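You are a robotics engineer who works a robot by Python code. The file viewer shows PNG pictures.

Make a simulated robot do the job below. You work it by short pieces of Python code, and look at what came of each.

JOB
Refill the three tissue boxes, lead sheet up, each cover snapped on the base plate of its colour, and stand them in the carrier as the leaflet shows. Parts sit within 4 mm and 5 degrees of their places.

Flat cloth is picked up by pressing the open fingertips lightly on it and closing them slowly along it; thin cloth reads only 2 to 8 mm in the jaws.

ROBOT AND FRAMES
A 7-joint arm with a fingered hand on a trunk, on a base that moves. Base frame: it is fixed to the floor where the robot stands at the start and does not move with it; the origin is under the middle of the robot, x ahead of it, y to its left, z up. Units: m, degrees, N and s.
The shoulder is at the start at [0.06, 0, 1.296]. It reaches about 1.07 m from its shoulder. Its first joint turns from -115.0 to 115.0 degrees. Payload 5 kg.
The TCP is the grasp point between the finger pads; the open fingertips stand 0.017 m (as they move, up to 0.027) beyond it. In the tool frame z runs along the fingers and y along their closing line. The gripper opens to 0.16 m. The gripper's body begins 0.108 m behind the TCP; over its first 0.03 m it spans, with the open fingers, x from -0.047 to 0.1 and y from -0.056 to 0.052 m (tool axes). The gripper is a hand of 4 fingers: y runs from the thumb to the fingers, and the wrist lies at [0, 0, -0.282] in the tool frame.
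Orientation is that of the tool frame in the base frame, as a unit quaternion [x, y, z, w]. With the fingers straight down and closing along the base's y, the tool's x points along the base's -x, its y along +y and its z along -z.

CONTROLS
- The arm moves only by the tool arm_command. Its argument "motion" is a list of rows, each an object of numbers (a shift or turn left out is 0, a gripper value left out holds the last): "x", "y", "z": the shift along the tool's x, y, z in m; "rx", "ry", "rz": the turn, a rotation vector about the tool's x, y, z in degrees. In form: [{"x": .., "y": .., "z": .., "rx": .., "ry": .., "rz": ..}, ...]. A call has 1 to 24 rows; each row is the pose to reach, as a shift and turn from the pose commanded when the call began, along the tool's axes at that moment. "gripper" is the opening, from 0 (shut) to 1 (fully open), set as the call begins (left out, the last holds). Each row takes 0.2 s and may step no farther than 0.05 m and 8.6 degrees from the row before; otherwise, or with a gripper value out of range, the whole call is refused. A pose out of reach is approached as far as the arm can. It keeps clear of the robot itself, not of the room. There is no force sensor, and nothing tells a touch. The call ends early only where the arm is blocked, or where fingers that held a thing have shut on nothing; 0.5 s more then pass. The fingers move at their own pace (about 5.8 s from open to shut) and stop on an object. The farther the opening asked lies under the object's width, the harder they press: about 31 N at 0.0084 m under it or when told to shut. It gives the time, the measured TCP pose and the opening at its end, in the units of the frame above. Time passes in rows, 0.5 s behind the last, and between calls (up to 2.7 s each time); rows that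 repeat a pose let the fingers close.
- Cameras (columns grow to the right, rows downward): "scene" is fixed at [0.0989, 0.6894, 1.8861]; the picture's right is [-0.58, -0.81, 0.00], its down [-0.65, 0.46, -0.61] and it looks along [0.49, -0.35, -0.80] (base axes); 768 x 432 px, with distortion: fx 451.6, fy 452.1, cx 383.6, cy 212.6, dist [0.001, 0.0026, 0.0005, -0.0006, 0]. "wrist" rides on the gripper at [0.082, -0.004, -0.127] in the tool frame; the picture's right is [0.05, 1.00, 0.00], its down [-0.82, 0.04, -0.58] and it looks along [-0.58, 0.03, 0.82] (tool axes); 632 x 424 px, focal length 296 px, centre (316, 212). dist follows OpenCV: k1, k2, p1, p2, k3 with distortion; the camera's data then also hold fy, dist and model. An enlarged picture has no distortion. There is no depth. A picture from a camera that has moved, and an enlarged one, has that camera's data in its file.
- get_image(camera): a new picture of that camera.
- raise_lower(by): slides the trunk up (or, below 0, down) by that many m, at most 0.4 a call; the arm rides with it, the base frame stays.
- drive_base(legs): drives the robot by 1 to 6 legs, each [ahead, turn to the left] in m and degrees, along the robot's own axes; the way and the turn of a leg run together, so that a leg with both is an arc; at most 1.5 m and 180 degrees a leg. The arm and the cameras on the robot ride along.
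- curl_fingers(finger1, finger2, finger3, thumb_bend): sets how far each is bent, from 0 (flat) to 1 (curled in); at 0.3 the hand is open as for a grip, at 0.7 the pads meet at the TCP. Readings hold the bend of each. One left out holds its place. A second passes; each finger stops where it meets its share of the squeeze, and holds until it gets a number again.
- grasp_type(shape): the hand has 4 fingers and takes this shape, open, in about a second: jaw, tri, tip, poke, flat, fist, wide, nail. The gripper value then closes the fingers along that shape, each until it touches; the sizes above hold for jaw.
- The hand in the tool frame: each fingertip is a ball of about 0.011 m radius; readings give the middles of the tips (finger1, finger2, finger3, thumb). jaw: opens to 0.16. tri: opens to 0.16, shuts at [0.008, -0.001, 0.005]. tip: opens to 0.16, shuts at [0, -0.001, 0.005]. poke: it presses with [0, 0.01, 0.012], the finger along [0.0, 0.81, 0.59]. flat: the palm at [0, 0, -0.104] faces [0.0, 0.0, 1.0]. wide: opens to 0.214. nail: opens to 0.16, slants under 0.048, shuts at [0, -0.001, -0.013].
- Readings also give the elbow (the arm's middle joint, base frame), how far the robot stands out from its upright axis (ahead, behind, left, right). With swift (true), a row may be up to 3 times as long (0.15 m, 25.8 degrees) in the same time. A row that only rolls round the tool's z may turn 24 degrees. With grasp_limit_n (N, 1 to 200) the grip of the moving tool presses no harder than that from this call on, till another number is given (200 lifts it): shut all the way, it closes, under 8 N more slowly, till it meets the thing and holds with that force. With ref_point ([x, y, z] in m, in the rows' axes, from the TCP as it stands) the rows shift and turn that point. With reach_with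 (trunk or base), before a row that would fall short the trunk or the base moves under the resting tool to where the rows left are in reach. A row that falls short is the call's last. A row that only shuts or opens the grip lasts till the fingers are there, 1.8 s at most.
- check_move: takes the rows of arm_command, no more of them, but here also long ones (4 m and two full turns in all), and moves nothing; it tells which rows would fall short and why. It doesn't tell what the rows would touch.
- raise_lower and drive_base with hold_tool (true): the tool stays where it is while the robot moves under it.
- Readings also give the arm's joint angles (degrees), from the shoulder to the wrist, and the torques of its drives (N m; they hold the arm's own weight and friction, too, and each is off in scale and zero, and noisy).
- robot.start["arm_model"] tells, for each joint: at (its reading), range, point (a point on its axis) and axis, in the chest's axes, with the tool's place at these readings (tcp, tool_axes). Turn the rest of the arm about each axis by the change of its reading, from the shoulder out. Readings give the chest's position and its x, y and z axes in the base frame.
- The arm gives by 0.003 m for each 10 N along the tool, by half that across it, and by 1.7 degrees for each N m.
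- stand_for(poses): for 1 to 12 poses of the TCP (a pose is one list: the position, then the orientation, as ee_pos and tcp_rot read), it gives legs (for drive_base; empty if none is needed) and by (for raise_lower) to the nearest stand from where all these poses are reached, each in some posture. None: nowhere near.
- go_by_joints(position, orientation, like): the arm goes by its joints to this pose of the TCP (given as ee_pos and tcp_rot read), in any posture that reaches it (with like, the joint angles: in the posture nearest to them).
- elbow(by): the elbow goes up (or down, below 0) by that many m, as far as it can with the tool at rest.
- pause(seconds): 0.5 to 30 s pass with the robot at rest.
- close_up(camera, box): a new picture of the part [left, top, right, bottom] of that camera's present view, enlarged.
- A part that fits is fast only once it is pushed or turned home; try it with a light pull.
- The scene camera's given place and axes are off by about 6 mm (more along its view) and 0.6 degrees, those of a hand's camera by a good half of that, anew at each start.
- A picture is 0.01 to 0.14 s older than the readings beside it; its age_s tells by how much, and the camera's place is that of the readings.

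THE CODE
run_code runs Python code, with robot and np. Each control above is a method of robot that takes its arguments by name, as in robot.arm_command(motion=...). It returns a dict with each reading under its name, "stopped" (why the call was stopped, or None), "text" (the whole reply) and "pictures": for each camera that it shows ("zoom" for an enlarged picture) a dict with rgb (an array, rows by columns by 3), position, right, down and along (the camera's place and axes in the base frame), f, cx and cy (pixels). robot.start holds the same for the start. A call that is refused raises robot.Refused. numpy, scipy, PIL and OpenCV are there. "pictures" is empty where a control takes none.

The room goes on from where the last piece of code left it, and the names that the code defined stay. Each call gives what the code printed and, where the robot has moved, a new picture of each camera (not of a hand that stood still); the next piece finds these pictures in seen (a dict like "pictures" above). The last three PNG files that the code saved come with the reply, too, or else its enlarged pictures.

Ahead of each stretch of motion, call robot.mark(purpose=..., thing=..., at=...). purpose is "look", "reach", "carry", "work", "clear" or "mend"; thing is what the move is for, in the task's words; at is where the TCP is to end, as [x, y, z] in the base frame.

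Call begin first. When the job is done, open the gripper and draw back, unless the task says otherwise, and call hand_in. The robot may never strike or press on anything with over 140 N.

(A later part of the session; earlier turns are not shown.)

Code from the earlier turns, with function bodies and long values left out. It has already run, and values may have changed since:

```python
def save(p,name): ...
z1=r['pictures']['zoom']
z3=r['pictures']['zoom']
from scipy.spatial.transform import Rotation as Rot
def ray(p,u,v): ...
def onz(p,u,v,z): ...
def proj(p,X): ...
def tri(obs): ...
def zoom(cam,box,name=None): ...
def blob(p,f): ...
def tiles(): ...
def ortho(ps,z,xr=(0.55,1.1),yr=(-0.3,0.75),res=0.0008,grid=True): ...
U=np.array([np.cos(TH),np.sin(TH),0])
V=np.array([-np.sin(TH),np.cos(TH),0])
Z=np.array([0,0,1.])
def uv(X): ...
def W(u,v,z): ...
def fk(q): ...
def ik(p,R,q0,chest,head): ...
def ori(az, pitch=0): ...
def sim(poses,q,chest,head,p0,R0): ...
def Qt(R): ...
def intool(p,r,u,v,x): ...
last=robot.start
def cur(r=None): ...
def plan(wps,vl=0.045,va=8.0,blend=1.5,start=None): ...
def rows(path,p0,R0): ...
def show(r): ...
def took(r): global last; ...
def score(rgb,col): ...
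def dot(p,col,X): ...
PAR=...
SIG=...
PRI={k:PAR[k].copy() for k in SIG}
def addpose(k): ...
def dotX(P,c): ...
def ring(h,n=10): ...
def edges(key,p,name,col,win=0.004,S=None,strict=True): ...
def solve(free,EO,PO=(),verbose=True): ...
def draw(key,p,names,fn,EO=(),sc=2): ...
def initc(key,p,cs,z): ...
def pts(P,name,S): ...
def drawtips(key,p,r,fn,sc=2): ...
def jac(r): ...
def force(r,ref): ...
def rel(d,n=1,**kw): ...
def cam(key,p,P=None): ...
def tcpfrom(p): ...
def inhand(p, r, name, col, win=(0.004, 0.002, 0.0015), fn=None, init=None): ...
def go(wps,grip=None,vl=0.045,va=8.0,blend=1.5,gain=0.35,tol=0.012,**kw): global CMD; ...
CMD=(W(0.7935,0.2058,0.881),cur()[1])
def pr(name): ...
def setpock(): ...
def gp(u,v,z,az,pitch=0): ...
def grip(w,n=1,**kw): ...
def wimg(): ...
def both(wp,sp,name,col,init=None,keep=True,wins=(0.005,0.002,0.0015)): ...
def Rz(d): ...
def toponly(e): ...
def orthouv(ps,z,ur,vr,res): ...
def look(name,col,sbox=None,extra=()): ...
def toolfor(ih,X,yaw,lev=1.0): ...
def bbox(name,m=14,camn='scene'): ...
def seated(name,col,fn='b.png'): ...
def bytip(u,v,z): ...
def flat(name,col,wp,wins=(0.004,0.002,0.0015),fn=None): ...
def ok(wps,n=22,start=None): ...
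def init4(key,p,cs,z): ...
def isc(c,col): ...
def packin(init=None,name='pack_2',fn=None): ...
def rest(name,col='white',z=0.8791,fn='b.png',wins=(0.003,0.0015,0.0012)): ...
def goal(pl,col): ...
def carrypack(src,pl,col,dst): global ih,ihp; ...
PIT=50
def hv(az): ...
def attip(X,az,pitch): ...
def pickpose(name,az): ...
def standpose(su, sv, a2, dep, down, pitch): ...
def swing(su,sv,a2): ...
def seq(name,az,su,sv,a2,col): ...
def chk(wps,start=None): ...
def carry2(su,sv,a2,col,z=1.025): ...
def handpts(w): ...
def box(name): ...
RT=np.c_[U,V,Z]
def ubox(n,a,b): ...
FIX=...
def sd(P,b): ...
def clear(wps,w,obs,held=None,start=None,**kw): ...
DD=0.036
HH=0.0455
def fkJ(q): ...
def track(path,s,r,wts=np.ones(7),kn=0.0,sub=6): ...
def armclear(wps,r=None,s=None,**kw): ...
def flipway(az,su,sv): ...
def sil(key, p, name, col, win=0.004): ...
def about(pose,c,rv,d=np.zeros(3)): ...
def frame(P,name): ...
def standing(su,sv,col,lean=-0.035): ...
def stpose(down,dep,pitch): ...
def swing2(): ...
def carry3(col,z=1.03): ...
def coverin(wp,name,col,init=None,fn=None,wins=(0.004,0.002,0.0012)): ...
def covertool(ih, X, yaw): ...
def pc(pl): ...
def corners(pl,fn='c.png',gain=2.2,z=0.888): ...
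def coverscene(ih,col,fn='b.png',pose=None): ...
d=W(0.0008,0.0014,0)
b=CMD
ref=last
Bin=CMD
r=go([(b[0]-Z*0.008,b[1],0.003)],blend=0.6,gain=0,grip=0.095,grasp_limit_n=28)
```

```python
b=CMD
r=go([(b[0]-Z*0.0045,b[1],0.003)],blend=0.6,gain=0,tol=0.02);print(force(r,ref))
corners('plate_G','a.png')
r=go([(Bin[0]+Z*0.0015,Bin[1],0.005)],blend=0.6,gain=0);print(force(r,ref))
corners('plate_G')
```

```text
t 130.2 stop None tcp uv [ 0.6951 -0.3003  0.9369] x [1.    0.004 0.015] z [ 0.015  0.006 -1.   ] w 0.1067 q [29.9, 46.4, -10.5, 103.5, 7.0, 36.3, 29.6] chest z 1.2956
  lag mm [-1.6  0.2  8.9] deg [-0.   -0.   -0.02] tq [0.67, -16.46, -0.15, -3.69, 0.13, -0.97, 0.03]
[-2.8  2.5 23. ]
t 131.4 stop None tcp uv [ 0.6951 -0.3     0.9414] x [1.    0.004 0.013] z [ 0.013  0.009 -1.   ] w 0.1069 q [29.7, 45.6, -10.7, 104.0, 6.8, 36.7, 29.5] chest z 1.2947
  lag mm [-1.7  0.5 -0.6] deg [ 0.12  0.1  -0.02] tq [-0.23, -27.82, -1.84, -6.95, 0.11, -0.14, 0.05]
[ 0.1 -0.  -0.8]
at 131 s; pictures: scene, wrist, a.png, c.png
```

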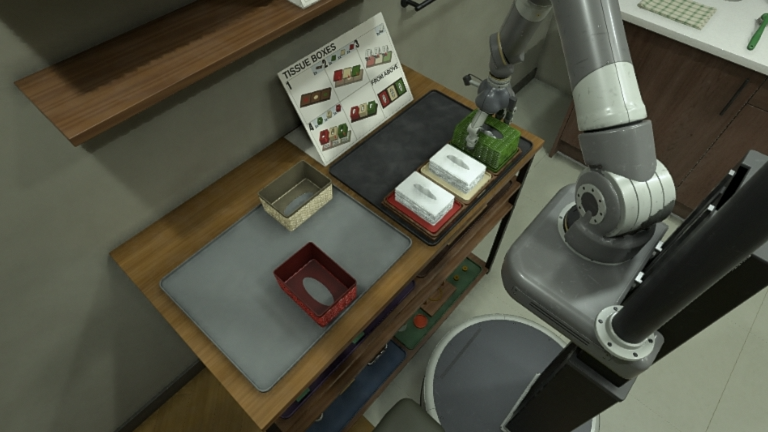

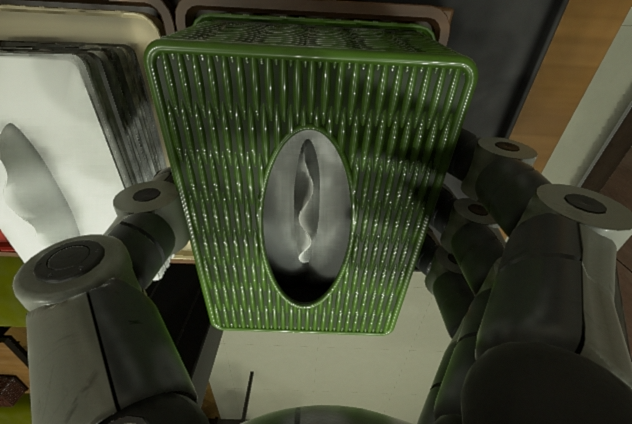

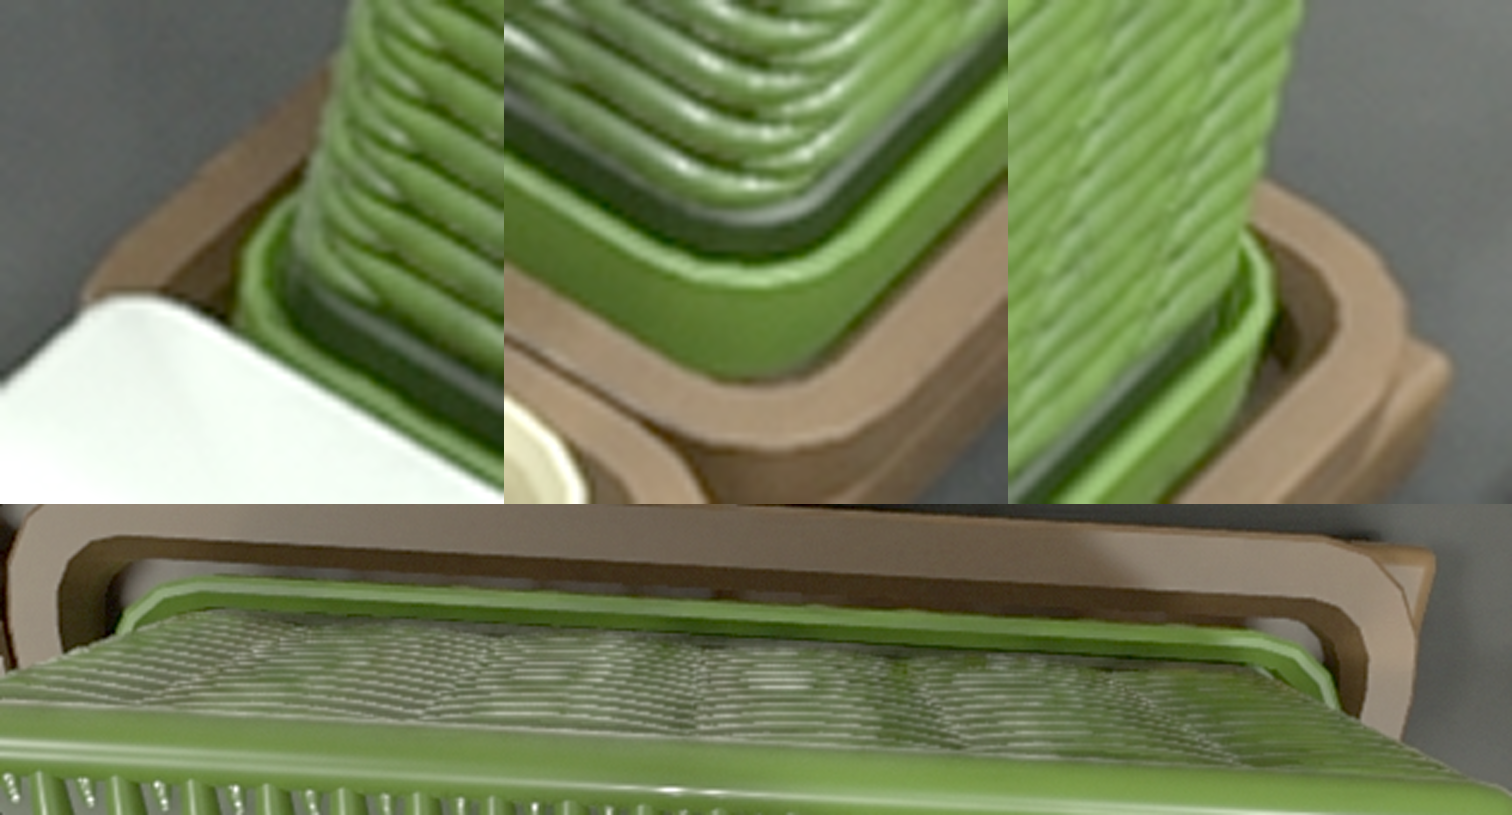

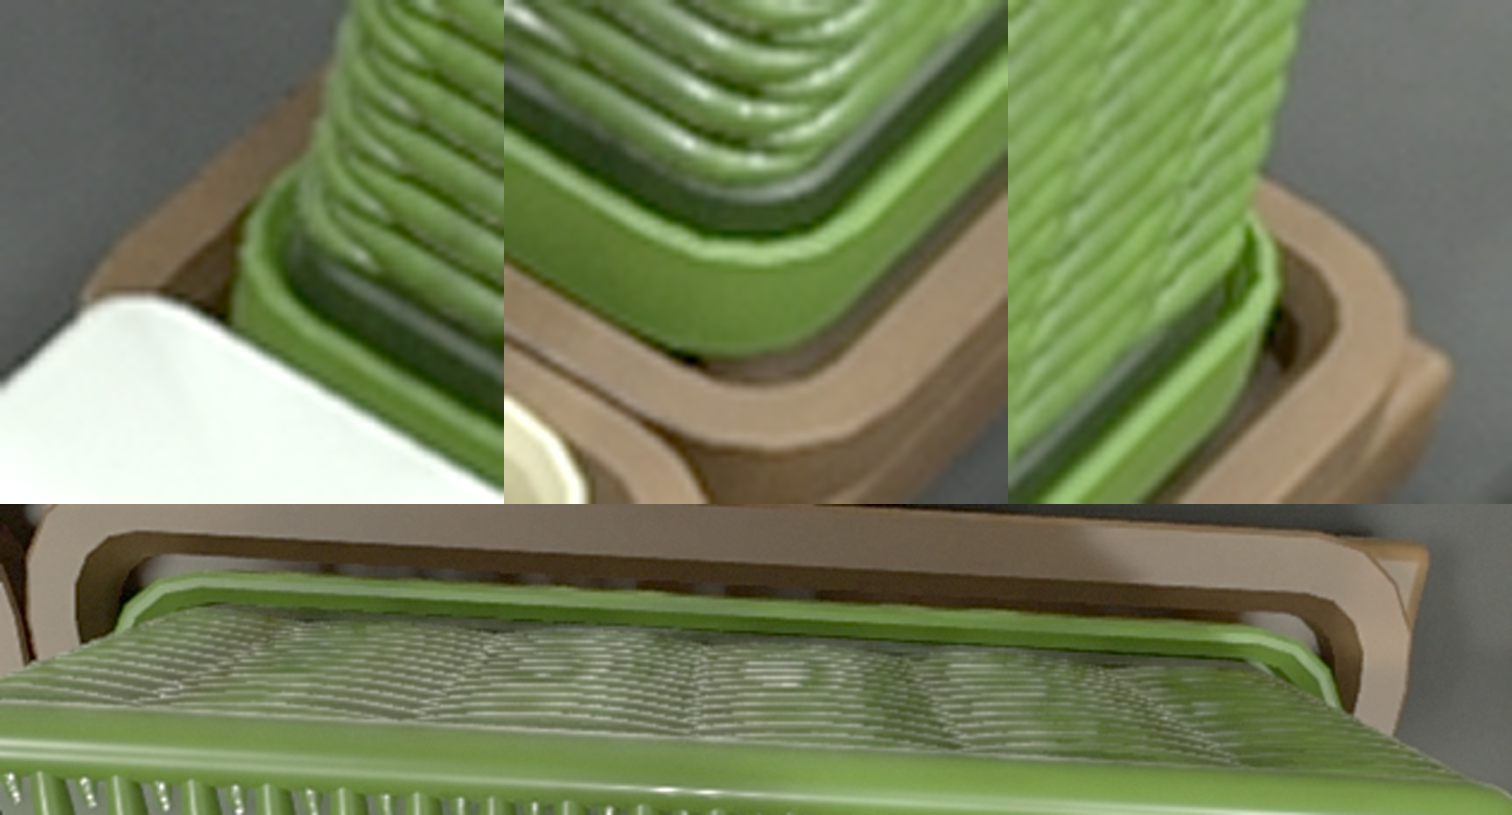

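```python
robot.mark(purpose='carry',thing='green tissue box',at=list(Bin[0]-Z*0.003))
r=go([(Bin[0]-Z*0.0038,Bin[1],0.004)],blend=0.6,gain=0);print(force(r,ref))
robot.mark(purpose='clear',thing='green tissue box',at=list(CMD[0]+Z*0.06))
r=grip(0.128);CMD=((CMD[0]+cur()[0])/2,CMD[1])
Wseat=wimg();Rseat=last
FIX.append(ubox('gbox',(0.60,-0.36,0.86),(0.77,-0.235,0.957)))
azb=np.degrees(PAR['cover_beige'][2]);pk=pickpose('cover_beige',azb)
wp_=[(CMD[0]+Z*0.06,CMD[1],0.035),(W(0.76,-0.12,1.03),ori(35,12)),(pk[0]+Z*0.09-U*0.01,pk[1]),(pk[0]+Z*0.06,pk[1]),pk+(0.025,)]
clear(wp_,0.14,FIX+[box(n) for n in ['cover_beige','cover_red']]);r2,s2=armclear(wp_);ok(wp_)
o,R=frame(PAR,'cover_beige');ihb=(pk[1].T@(o-pk[0]),pk[1].T@R)
def flipway2(s,az,su,sv,a2):
    sdn=standpose(su,sv,a2,HH,DD,PIT-90+2.4)
    return [(s[0]+Z*0.06-U*0.015,ori(az,PIT-3),0.03),attip(W(0.82,0.18,1.03),(az+a2)/2,25),attip(W(su+0.05,sv,1.035),a2+8,-8),(sdn[0]+Z*0.012,sdn[1],0.02)]
for su,sv,a2 in [(0.70,0.21,4),(0.70,0.21,8),(0.71,0.21,12)]:
    w1=flipway2(s2,azb,su,sv,a2);clear(w1,0.116,FIX+[box('cover_red')],held=ihb,start=s2);r3,s3=armclear(w1,r2,s2)
    PAR['cover_st']=np.array([su,sv,np.radians(a2),-0.0426]);w2=swing2();clear(w2,0.146,FIX+[box('cover_red')],start=s3);r4_,s4=armclear(w2,r3,s3)
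    print(su,sv,a2,chk(wp_+w1+w2+carry3('beige')))
```

```text
t 132.1 stop None tcp uv [ 0.696  -0.2999  0.9375] x [1.    0.004 0.013] z [ 0.013  0.007 -1.   ] w 0.1068 q [29.8, 46.2, -10.7, 103.6, 7.0, 36.5, 29.6] chest z 1.2949
  lag mm [-0.7  0.5  0.8] deg [ 0.01  0.11 -0.02] tq [-0.82, -24.84, -2.18, -7.3, -0.03, -0.32, 0.0]
[-2.2  1.8  6.4]
t 133.5 stop None tcp uv [ 0.697  -0.2994  0.9374] x [1.    0.004 0.013] z [ 0.013  0.009 -1.   ] w 0.1268 q [29.8, 46.3, -10.6, 103.5, 7.0, 36.4, 29.5] chest z 1.2948
  tips [[0.0304, 0.0739, 0.0053], [-0.0002, 0.0745, 0.0074], [-0.0298, 0.0734, 0.0061], [-0.0006, -0.0774, 0.0037]]
20 rows {'table': (0.012, 19), 'packs': (-0.025, 0), 'leaflet': (0.003, 19), 'rimback': (0.005, 19), 'gbox': (0.004, 0), 'cover_beige': (0.001, 19)}
arm {'table': 0.161, 'shelf': 0.071, 'pillar': 0.529, 'packs': 0.173, 'leaflet': 0.037, 'rimback': 0.207, 'gbox': 0.203} max err 0.0000 end q [ 22.  82.  33.  57.  -1.  68. -44.] elbow [ 0.64 -0.09  1.31] min|j6| 33.0 max step 9.0
every row is in reach
20 rows {'table': (0.015, 0), 'h>table': (0.003, 0), 'shelf': (0.035, 18), 'leaflet': (0.005, 0), 'rimback': (0.008, 0), 'h>rimback': (0.006, 0), 'h>cover_red': (0.034, 14)}
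arm {'table': 0.172, 'shelf': 0.04, 'pillar': 0.361, 'packs': 0.181, 'leaflet': 0.043, 'rimback': 0.216, 'gbox': 0.233} max err 0.0000 end q [-26.  61. -17.  70. -15. 108.  57.] elbow [0.59 0.18 1.45] min|j6| 19.0 max step 13.0
18 rows {'table': (0.026, 17), 'shelf': (0.036, 0), 'cover_red': (0.016, 17)}
arm {'table': 0.079, 'shelf': 0.042, 'pillar': 0.06, 'packs': 0.16, 'leaflet': 0.178, 'rimback': 0.319, 'gbox': 0.386} max err 0.0107 end q [ -67.   86.  -14.  127.  101. -118.  164.] elbow [0.43 0.39 1.29] min|j6| 7.0 max step 18.0
0.7 0.21 4 would fall short: row 12 (row 12: joint 4 at its end (1 is at the shoulder); short by 0.029 m and 28.0 degrees; another posture of the arm reaches the last pose; with reach_with the robot looks for a place from which the rows are in reach)
20 rows {'table': (0.015, 0), 'h>table': (0.003, 0), 'shelf': (0.036, 18), 'leaflet': (0.004, 0), 'rimback': (0.007, 0), 'h>rimback': (0.006, 0), 'h>cover_red': (0.03, 13)}
arm {'table': 0.171, 'shelf': 0.041, 'pillar': 0.355, 'packs': 0.181, 'leaflet': 0.042, 'rimback': 0.215, 'gbox': 0.232} max err 0.0000 end q [-27.  61. -16.  69. -17. 109.  55.] elbow [0.59 0.18 1.45] min|j6| 20.0 max step 12.0
18 rows {'table': (0.026, 17), 'shelf': (0.037, 0), 'cover_red': (0.016, 17)}
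arm {'table': 0.078, 'shelf': 0.043, 'pillar': 0.1, 'packs': 0.146, 'leaflet': 0.188, 'rimback': 0.319, 'gbox': 0.368} max err 0.0225 end q [ -57.   85.  -10.  128.  101. -135.  172.] elbow [0.48 0.35 1.29] min|j6| 6.0 max step 20.0
0.7 0.21 8 would fall short: row 12, 13, 14 (row 12: joint 4 at its end (1 is at the shoulder); short by 0.031 m and 30.0 degrees; another posture of the arm reaches the last pose; with reach_with the robot looks for a place from which the rows are in reach)
19 rows {'table': (0.015, 0), 'h>table': (0.003, 0), 'shelf': (0.03, 17), 'leaflet': (0.005, 0), 'rimback': (0.008, 0), 'h>rimback': (0.006, 0), 'h>cover_red': (0.027, 15)}
arm {'table': 0.172, 'shelf': 0.035, 'pillar': 0.347, 'packs': 0.181, 'leaflet': 0.043, 'rimback': 0.216, 'gbox': 0.233} max err 0.0000 end q [-27.  63. -16.  66. -20. 111.  52.] elbow [0.59 0.19 1.44] min|j6| 21.0 max step 13.0
18 rows {'table': (0.026, 17), 'shelf': (0.032, 0), 'cover_red': (0.015, 17)}
arm {'table': 0.067, 'shelf': 0.038, 'pillar': 0.141, 'packs': 0.125, 'leaflet': 0.192, 'rimback': 0.317, 'gbox': 0.346} max err 0.0183 end q [ -49.   85.   -9.  128.  100. -148.  172.] elbow [0.53 0.32 1.29] min|j6| 6.0 max step 23.0
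0.71 0.21 12 would fall short: row 12, 13, 14 (row 12: joint 4 at its end (1 is at the shoulder); short by 0.031 m and 29.0 degrees; another posture of the arm reaches the last pose; with reach_with the robot looks for a place from which the rows are in reach)
at 134 s; pictures: scene, wrist
```

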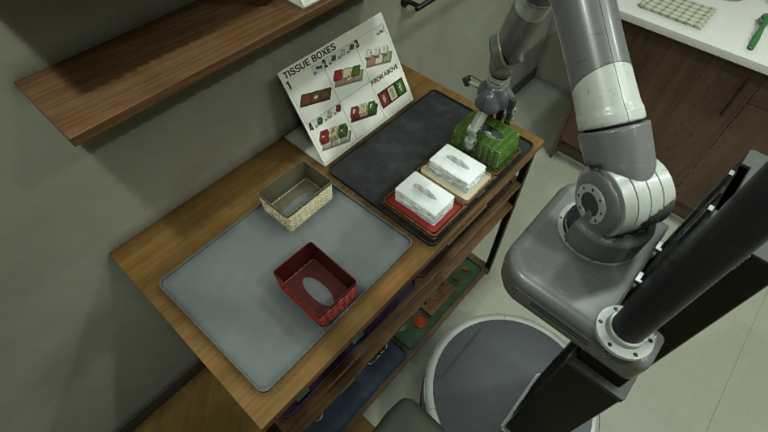

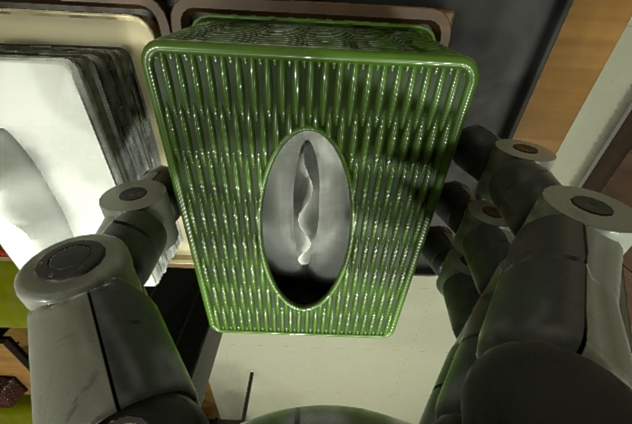

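```python
c1=cam('S',z1)
bl=uv(onz(c1,331,426,0.859));br=uv(onz(cam('S',z3),328,50,0.859));print(bl,br)
def onv(c,a,v):
    o,d=ray(c,*a);return uv(o+d*(v-o@V)/(d@V))
tl=onv(c1,(206,180),bl[1]);tr=onv(c1,(478,19),br[1]);print(tl,tr)
ang=np.arctan2(tl[0]-bl[0],tl[2]-bl[2]);Lh=np.hypot(tl[0]-bl[0],tl[2]-bl[2])/2;print(np.degrees(ang))
FIX[4]=('leaflet',W(bl[0]+Lh*np.sin(ang)+0.003,(bl[1]+br[1])/2,0.859+Lh*np.cos(ang)),RT@Rot.from_euler('y',ang).as_matrix(),np.array([0.003,(bl[1]-br[1])/2,Lh]))
clear(wp_,0.138,FIX+[box(n) for n in ['cover_beige','cover_red']])
for su,sv,a2 in [(0.70,0.212,-2),(0.70,0.212,0),(0.715,0.212,0),(0.715,0.212,2),(0.715,0.212,-2)]:
    w1=flipway2(s2,azb,su,sv,a2);r3,s3=armclear(w1,r2,s2)
    PAR['cover_st']=np.array([su,sv,np.radians(a2),-0.0426]);w2=swing2();r4_,s4=armclear(w2,r3,s3)
    print(su,sv,a2,chk(wp_+w1+w2+carry3('beige'))[:90])
```

```text
[1.0046 0.0754 0.859 ] [ 1.0083 -0.3461  0.859 ]
[1.1524 0.0754 1.1224] [ 1.1599 -0.3461  1.1186]
29.297868072931426
20 rows {'table': (0.012, 19), 'packs': (-0.025, 0), 'leaflet': (0.021, 19), 'rimback': (0.005, 19), 'gbox': (0.004, 0), 'cover_beige': (0.001, 19)}
arm {'table': 0.171, 'shelf': 0.039, 'pillar': 0.368, 'packs': 0.181, 'leaflet': 0.09, 'rimback': 0.215, 'gbox': 0.232} max err 0.0000 end q [-25.  60. -18.  72. -11. 107.  60.] elbow [0.59 0.17 1.45] min|j6| 17.0 max step 13.0
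arm {'table': 0.08, 'shelf': 0.042, 'pillar': 0.03, 'packs': 0.18, 'leaflet': 0.229, 'rimback': 0.319, 'gbox': 0.414} max err 0.0000 end q [-81.  87. -21. 125. 102. -94. 153.] elbow [0.34 0.41 1.28] min|j6| 5.0 max step 16.0
0.7 0.212 -2 every row is in reach
arm {'table': 0.172, 'shelf': 0.039, 'pillar': 0.365, 'packs': 0.181, 'leaflet': 0.091, 'rimback': 0.216, 'gbox': 0.233} max err 0.0000 end q [-25.  60. -17.  71. -12. 107.  59.] elbow [0.59 0.17 1.45] min|j6| 17.0 max step 13.0
arm {'table': 0.08, 'shelf': 0.042, 'pillar': 0.038, 'packs': 0.174, 'leaflet': 0.232, 'rimback': 0.318, 'gbox': 0.406} max err 0.0000 end q [ -77.   87.  -19.  125.  101. -101.  157.] elbow [0.37 0.41 1.28] min|j6| 6.0 max step 17.0
0.7 0.212 0 every row is in reach
arm {'table': 0.172, 'shelf': 0.029, 'pillar': 0.362, 'packs': 0.181, 'leaflet': 0.091, 'rimback': 0.216, 'gbox': 0.233} max err 0.0000 end q [-24.  63. -17.  67. -14. 110.  58.] elbow [0.6  0.17 1.44] min|j6| 17.0 max step 13.0
arm {'table': 0.068, 'shelf': 0.032, 'pillar': 0.046, 'packs': 0.163, 'leaflet': 0.22, 'rimback': 0.314, 'gbox': 0.4} max err 0.0000 end q [ -73.   86.  -18.  124.   99. -104.  156.] elbow [0.39 0.4  1.29] min|j6| 5.0 max step 17.0
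0.715 0.212 0 every row is in reach
arm {'table': 0.172, 'shelf': 0.029, 'pillar': 0.359, 'packs': 0.181, 'leaflet': 0.091, 'rimback': 0.216, 'gbox': 0.233} max err 0.0000 end q [-25.  63. -17.  66. -15. 111.  57.] elbow [0.6  0.17 1.44] min|j6| 18.0 max step 13.0
arm {'table': 0.067, 'shelf': 0.032, 'pillar': 0.061, 'packs': 0.156, 'leaflet': 0.224, 'rimback': 0.314, 'gbox': 0.392} max err 0.0000 end q [ -68.   85.  -16.  125.   99. -112.  160.] elbow [0.42 0.39 1.29] min|j6| 6.0 max step 18.0
0.715 0.212 2 every row is in reach
arm {'table': 0.171, 'shelf': 0.029, 'pillar': 0.365, 'packs': 0.181, 'leaflet': 0.09, 'rimback': 0.215, 'gbox': 0.232} max err 0.0000 end q [-24.  62. -18.  68. -12. 110.  59.] elbow [0.6  0.17 1.44] min|j6| 17.0 max step 13.0
arm {'table': 0.067, 'shelf': 0.032, 'pillar': 0.037, 'packs': 0.17, 'leaflet': 0.217, 'rimback': 0.315, 'gbox': 0.409} max err 0.0000 end q [-77.  86. -20. 124. 100. -97. 153.] elbow [0.36 0.41 1.28] min|j6| 4.0 max step 16.0
0.715 0.212 -2 every row is in reach
at 134 s; pictures: scene, wrist
```

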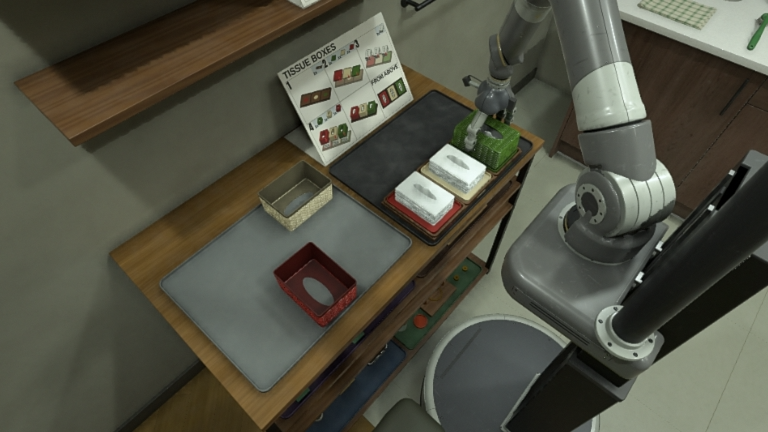

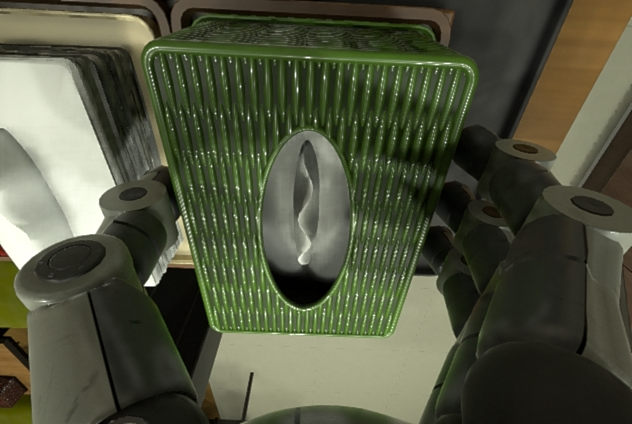

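```python
robot.mark(purpose='reach',thing='beige cover',at=list(pk[0]))
r=go(wp_,grip=0.14);print(r['fingertips'],uv(r['elbow']))
wp=wimg();draw('Wx',wp,['cover_beige'],'a.png')
corners('plate_G');sp=zoom('scene',[420,90,548,185],'b.png')
```

```text
t 137.9 stop None tcp uv [0.9533 0.1746 0.9111] x [-0.012  0.641  0.768] z [-0.016  0.767 -0.641] w 0.1394 q [23.1, 82.8, 35.4, 57.2, -2.9, 67.4, -42.6] chest z 1.295
  lag mm [-2.2  0.8 -1.1] deg [ 0.14  0.06 -0.07] tq [0.85, -33.0, 6.43, -5.79, 1.61, 0.7, 0.05]
[[0.0307, 0.0806, 0.0061], [0.0002, 0.0812, 0.0068], [-0.0302, 0.0809, 0.0063], [-0.0006, -0.0834, 0.0044]] [ 0.632  -0.0968  1.3094]
at 138 s; pictures: scene, wrist, a.png, c.png, b.png
```

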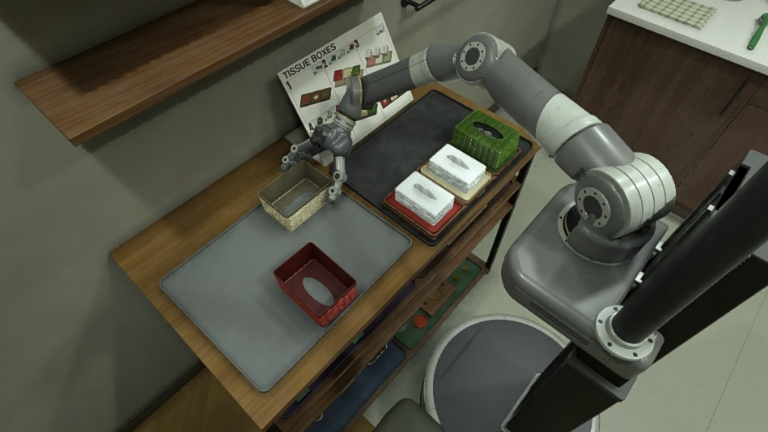

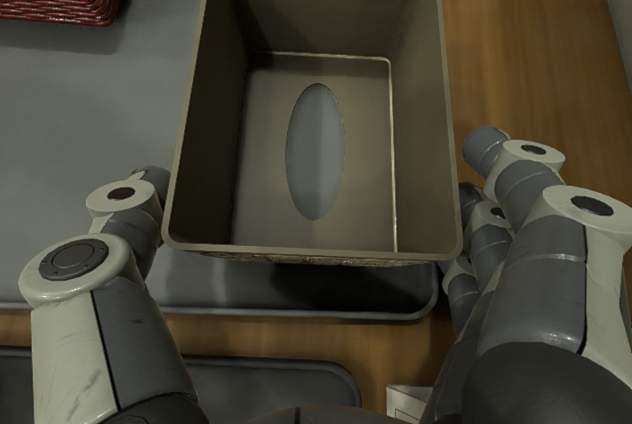

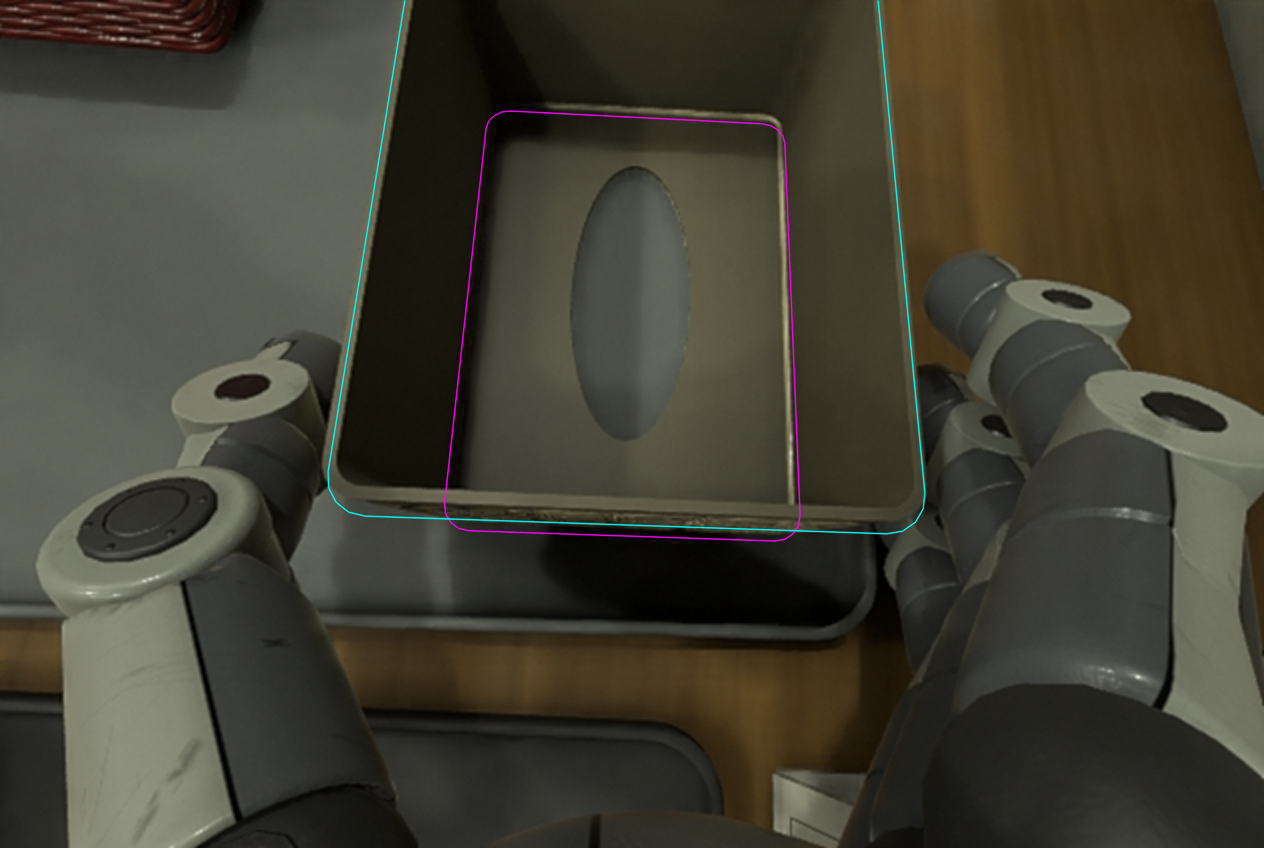

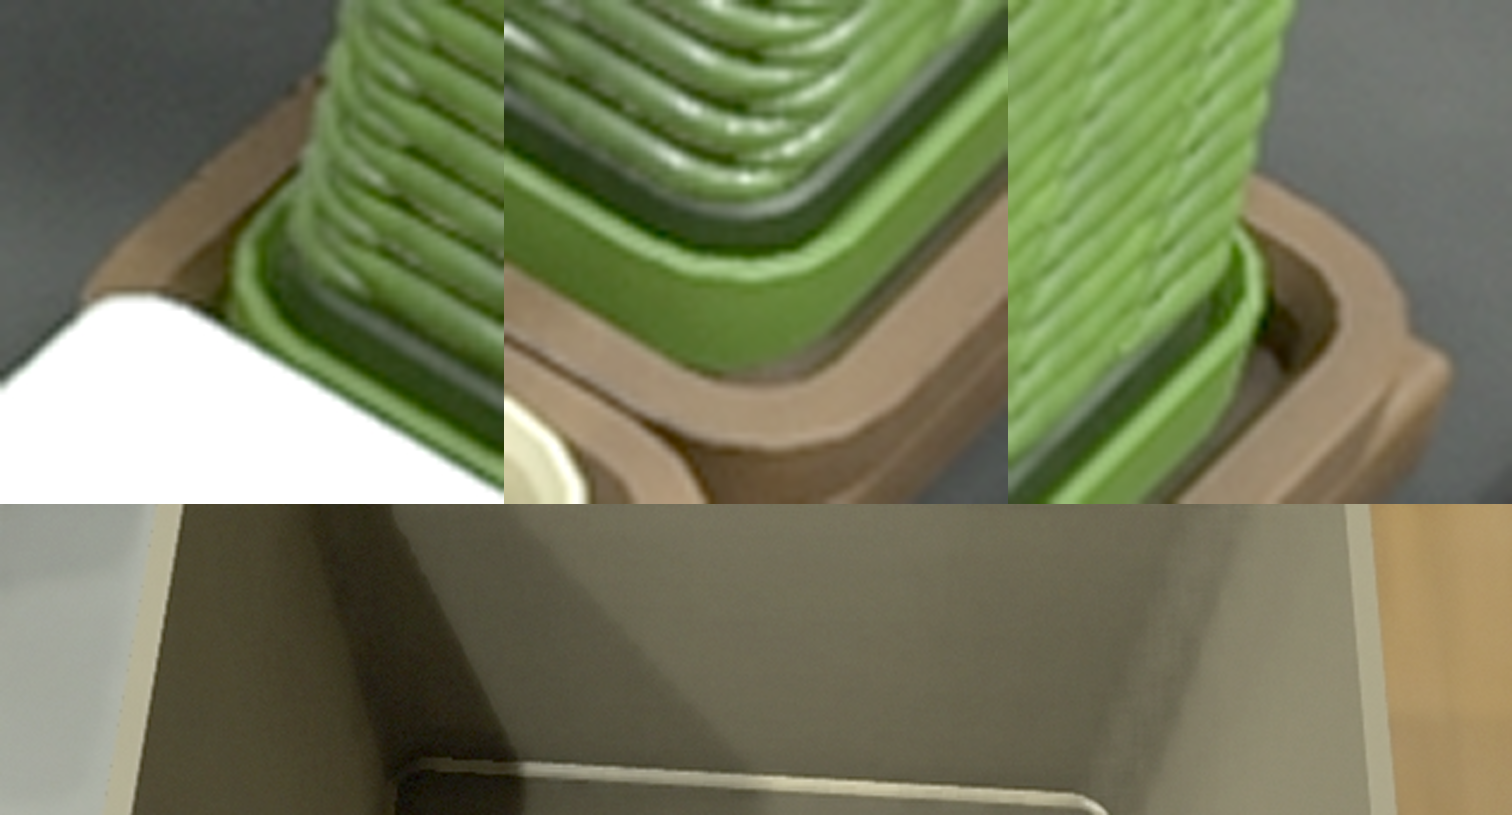

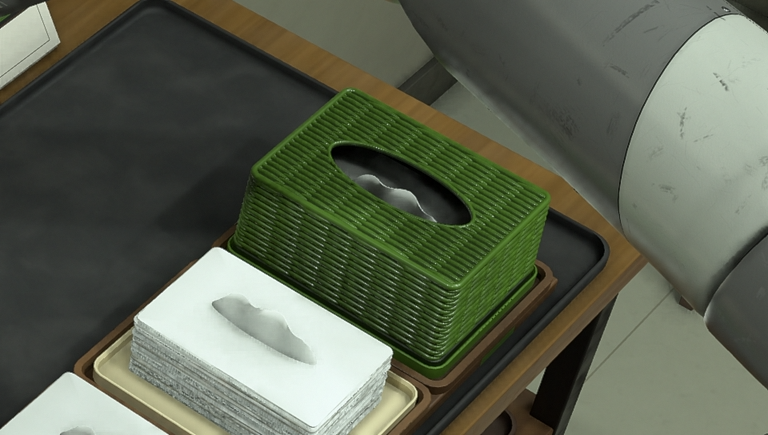

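```python
r=grip(0.105,grasp_limit_n=14)
wp=wimg()
def rimin(wp,name=None,init=None,fn='a.png'):
    P_,R_=tcpfrom(wp);o,R=frame(PAR,name) if init is None else (P_+R_@init[0],R_@init[1])
    PAR['cover_tmp']=np.r_[o,Rot.from_matrix(R).as_rotvec()]
    draw('Wx',wp,['cover_tmp'],fn);return R_.T@(o-P_),R_.T@R
PAR['cover_b2']=PAR['cover_beige'].copy();sp=zoom('scene',bbox('cover_b2'))
for w in (0.005,0.003,0.002):
    E=[sil('S',sp,'cover_b2','beige',w)];solve(['cover_b2'],E,verbose=False)
print(PAR['cover_beige'],PAR['cover_b2']);draw('S',sp,['cover_b2'],'b.png',E)
ihb=rimin(wp,'cover_b2')
```

```text
t 139.4 stop None tcp uv [0.9563 0.1728 0.911 ] x [-0.015  0.643  0.766] z [-0.013  0.766 -0.643] w 0.1179 q [23.1, 82.9, 35.4, 57.0, -3.0, 67.3, -42.8] chest z 1.2962
  tips [[0.0303, 0.0685, 0.0056], [0.0006, 0.0681, 0.0061], [-0.0303, 0.0709, 0.0066], [-0.0001, -0.0697, 0.0048]]
[0.9524 0.2259 1.5926] [0.9547 0.2249 1.5994]
at 139 s; pictures: scene, wrist, b.png, a.png
```

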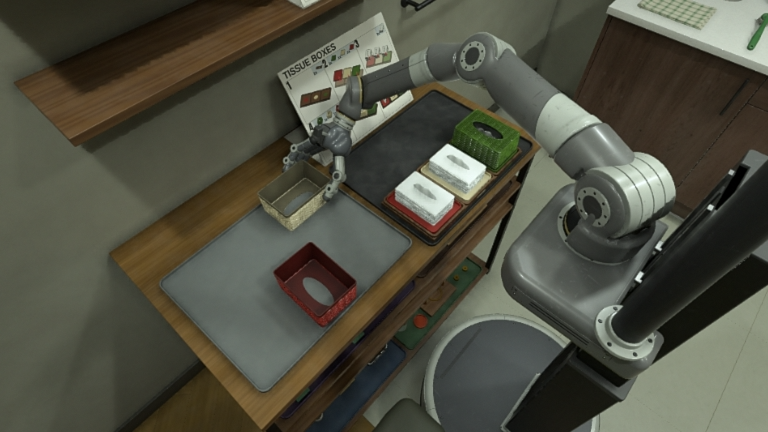

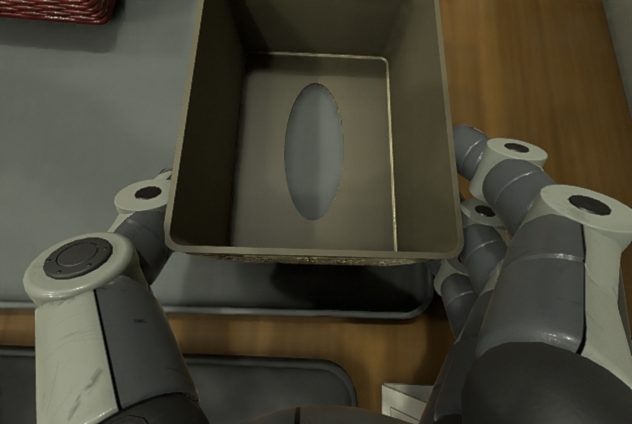

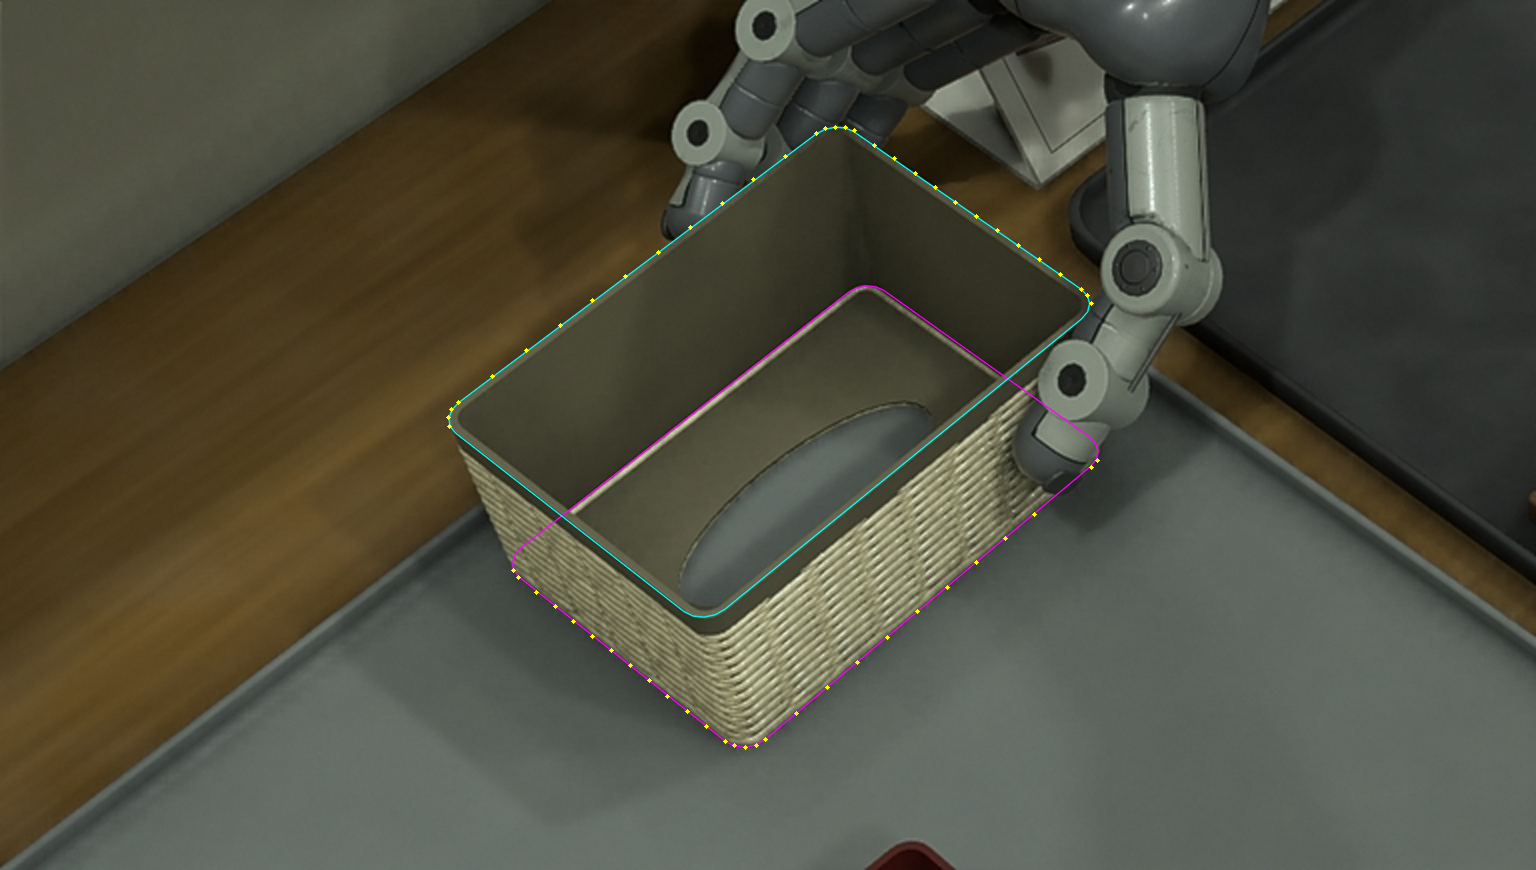

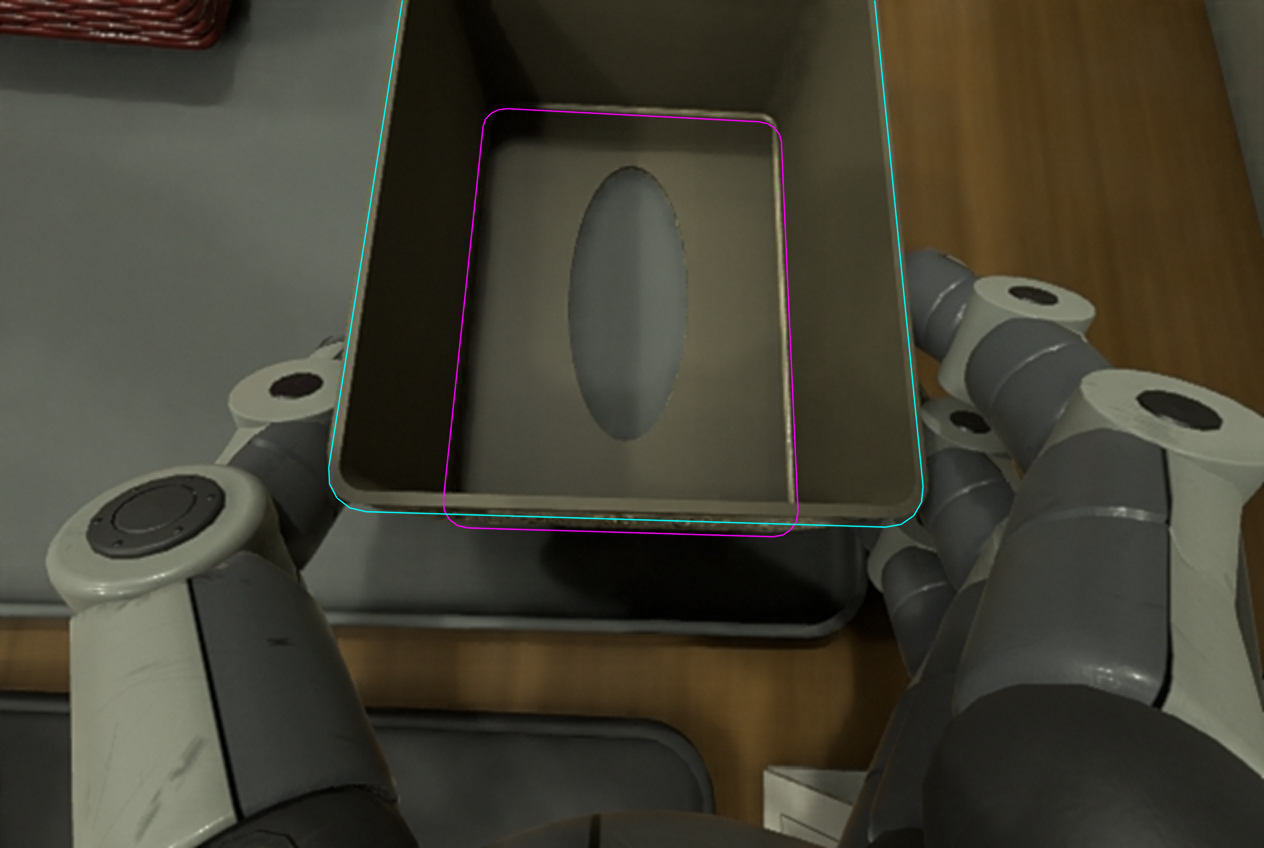

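```python
SU,SV,A2=0.71,0.211,0.5
def standtool(ih,su,sv,a2):
    PAR['cover_st']=np.array([su,sv,np.radians(a2),-0.0426]);o,R=frame(PAR,'cover_st');Rt=R@ih[1].T;return o-Rt@ih[0],Rt
sdn=standtool(ihb,SU,SV,A2)
robot.mark(purpose='carry',thing='beige cover',at=list(sdn[0]))
b=CMD
r=go([(b[0]+Z*0.003,b[1],0.002),(b[0]+Z*0.025-U*0.003,b[1],0.015)],blend=1);print(r['fingertips'])
wp=wimg();rimin(wp,init=ihb);
```

```text
t 140.8 stop None tcp uv [0.9525 0.1732 0.9382] x [-0.01   0.645  0.764] z [-0.014  0.764 -0.645] w 0.1156 q [24.0, 79.5, 35.6, 60.5, -2.4, 66.8, -41.5] chest z 1.2957
  lag mm [ 0.7 -1.   1.4] deg [-0.19  0.06 -0.23] tq [0.06, -32.22, 7.28, -6.46, 1.65, 0.82, -0.06]
[[0.0303, 0.0681, 0.007], [-0.0005, 0.0669, 0.0066], [-0.0307, 0.0654, 0.0063], [0.0003, -0.0715, 0.0053]]
at 141 s; pictures: scene, wrist, a.png
```

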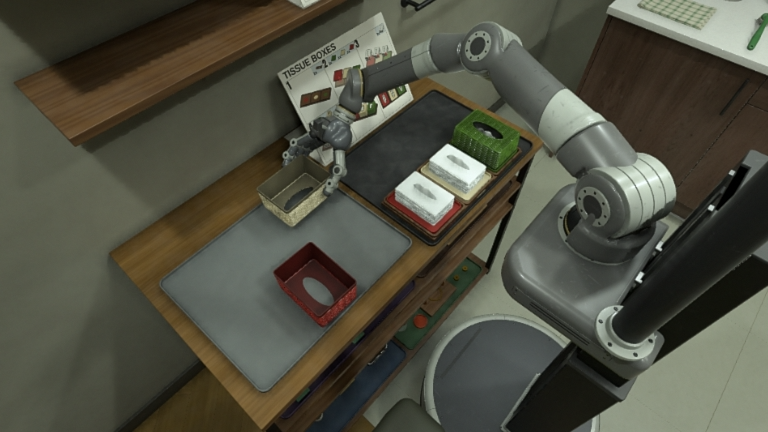

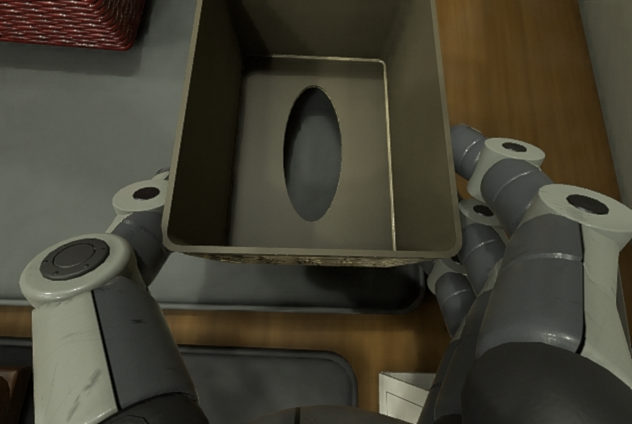

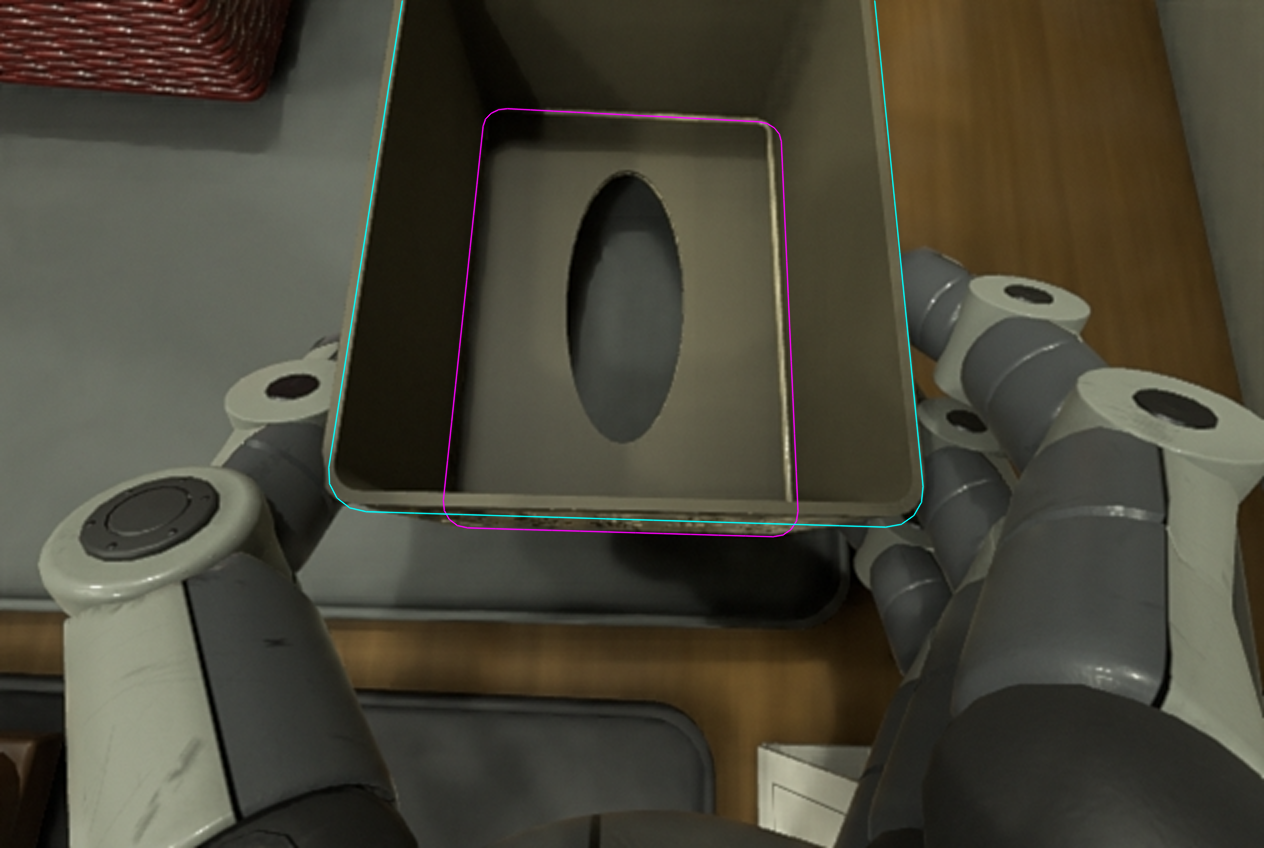

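```python
b=CMD
w1=[(b[0]+Z*0.035-U*0.012,ori(azb,PIT-3)),attip(W(0.82,0.18,1.03),46,25),attip(W(SU+0.05,SV,1.035),8,-8),(sdn[0]+Z*0.010,sdn[1],0.02)]
clear(w1,0.116,FIX+[box('cover_red')],held=ihb);armclear(w1)
t=chk(w1+swing2()+carry3('beige'));print(t)
def hang(ih,col):
    p,R=cur();PAR['cover_s1']=np.r_[p+R@ih[0],Rot.from_matrix(R@ih[1]).as_rotvec()];SIG['cover_s1']=np.r_[[.002]*3,[.02]*3];PRI['cover_s1']=PAR['cover_s1'].copy();sp=zoom('scene',bbox('cover_s1'))
    for w in (0.006,0.003,0.002):
        E=[sil('S',sp,'cover_s1',col,w)];solve(['cover_s1'],E,verbose=False)
    pr('cover_s1');pr('cover_st');draw('S',sp,['cover_s1'],'b.png',E)
if t.startswith('every'):
    r=go(w1);hang(ihb,'beige')
```

```text
19 rows {'table': (0.041, 0), 'h>table': (0.007, 18), 'shelf': (0.031, 17), 'leaflet': (0.036, 0), 'rimback': (0.034, 0), 'h>rimback': (0.024, 0), 'h>cover_red': (0.039, 12)}
arm {'table': 0.204, 'shelf': 0.036, 'pillar': 0.361, 'packs': 0.2, 'leaflet': 0.112, 'rimback': 0.243, 'gbox': 0.251} max err 0.0000 end q [-24.  62. -16.  68. -14. 109.  59.] elbow [0.6  0.17 1.44] min|j6| 18.0 max step 13.0
every row is in reach
t 145.1 stop None tcp uv [0.7582 0.2104 1.0068] x [ 0.79   0.007 -0.613] z [-0.613 -0.007 -0.79 ] w 0.1155 q [-23.0, 62.0, -14.0, 68.1, -15.4, 108.6, 60.1] chest z 1.2956
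  lag mm [ 0.9 -0.8  0.4] deg [ 0.36  0.23 -0.15] tq [-0.91, -32.28, -2.12, -8.05, 0.2, 0.78, 0.13]
cover_s1 [0.7111 0.2111 0.9538] x [ 0.028  0.017 -0.999] z [1.    0.013 0.029]
cover_st [0.71   0.211  0.9431] x [ 0.043  0.    -0.999] z [0.999 0.009 0.043]
at 145 s; pictures: scene, wrist, b.png
```

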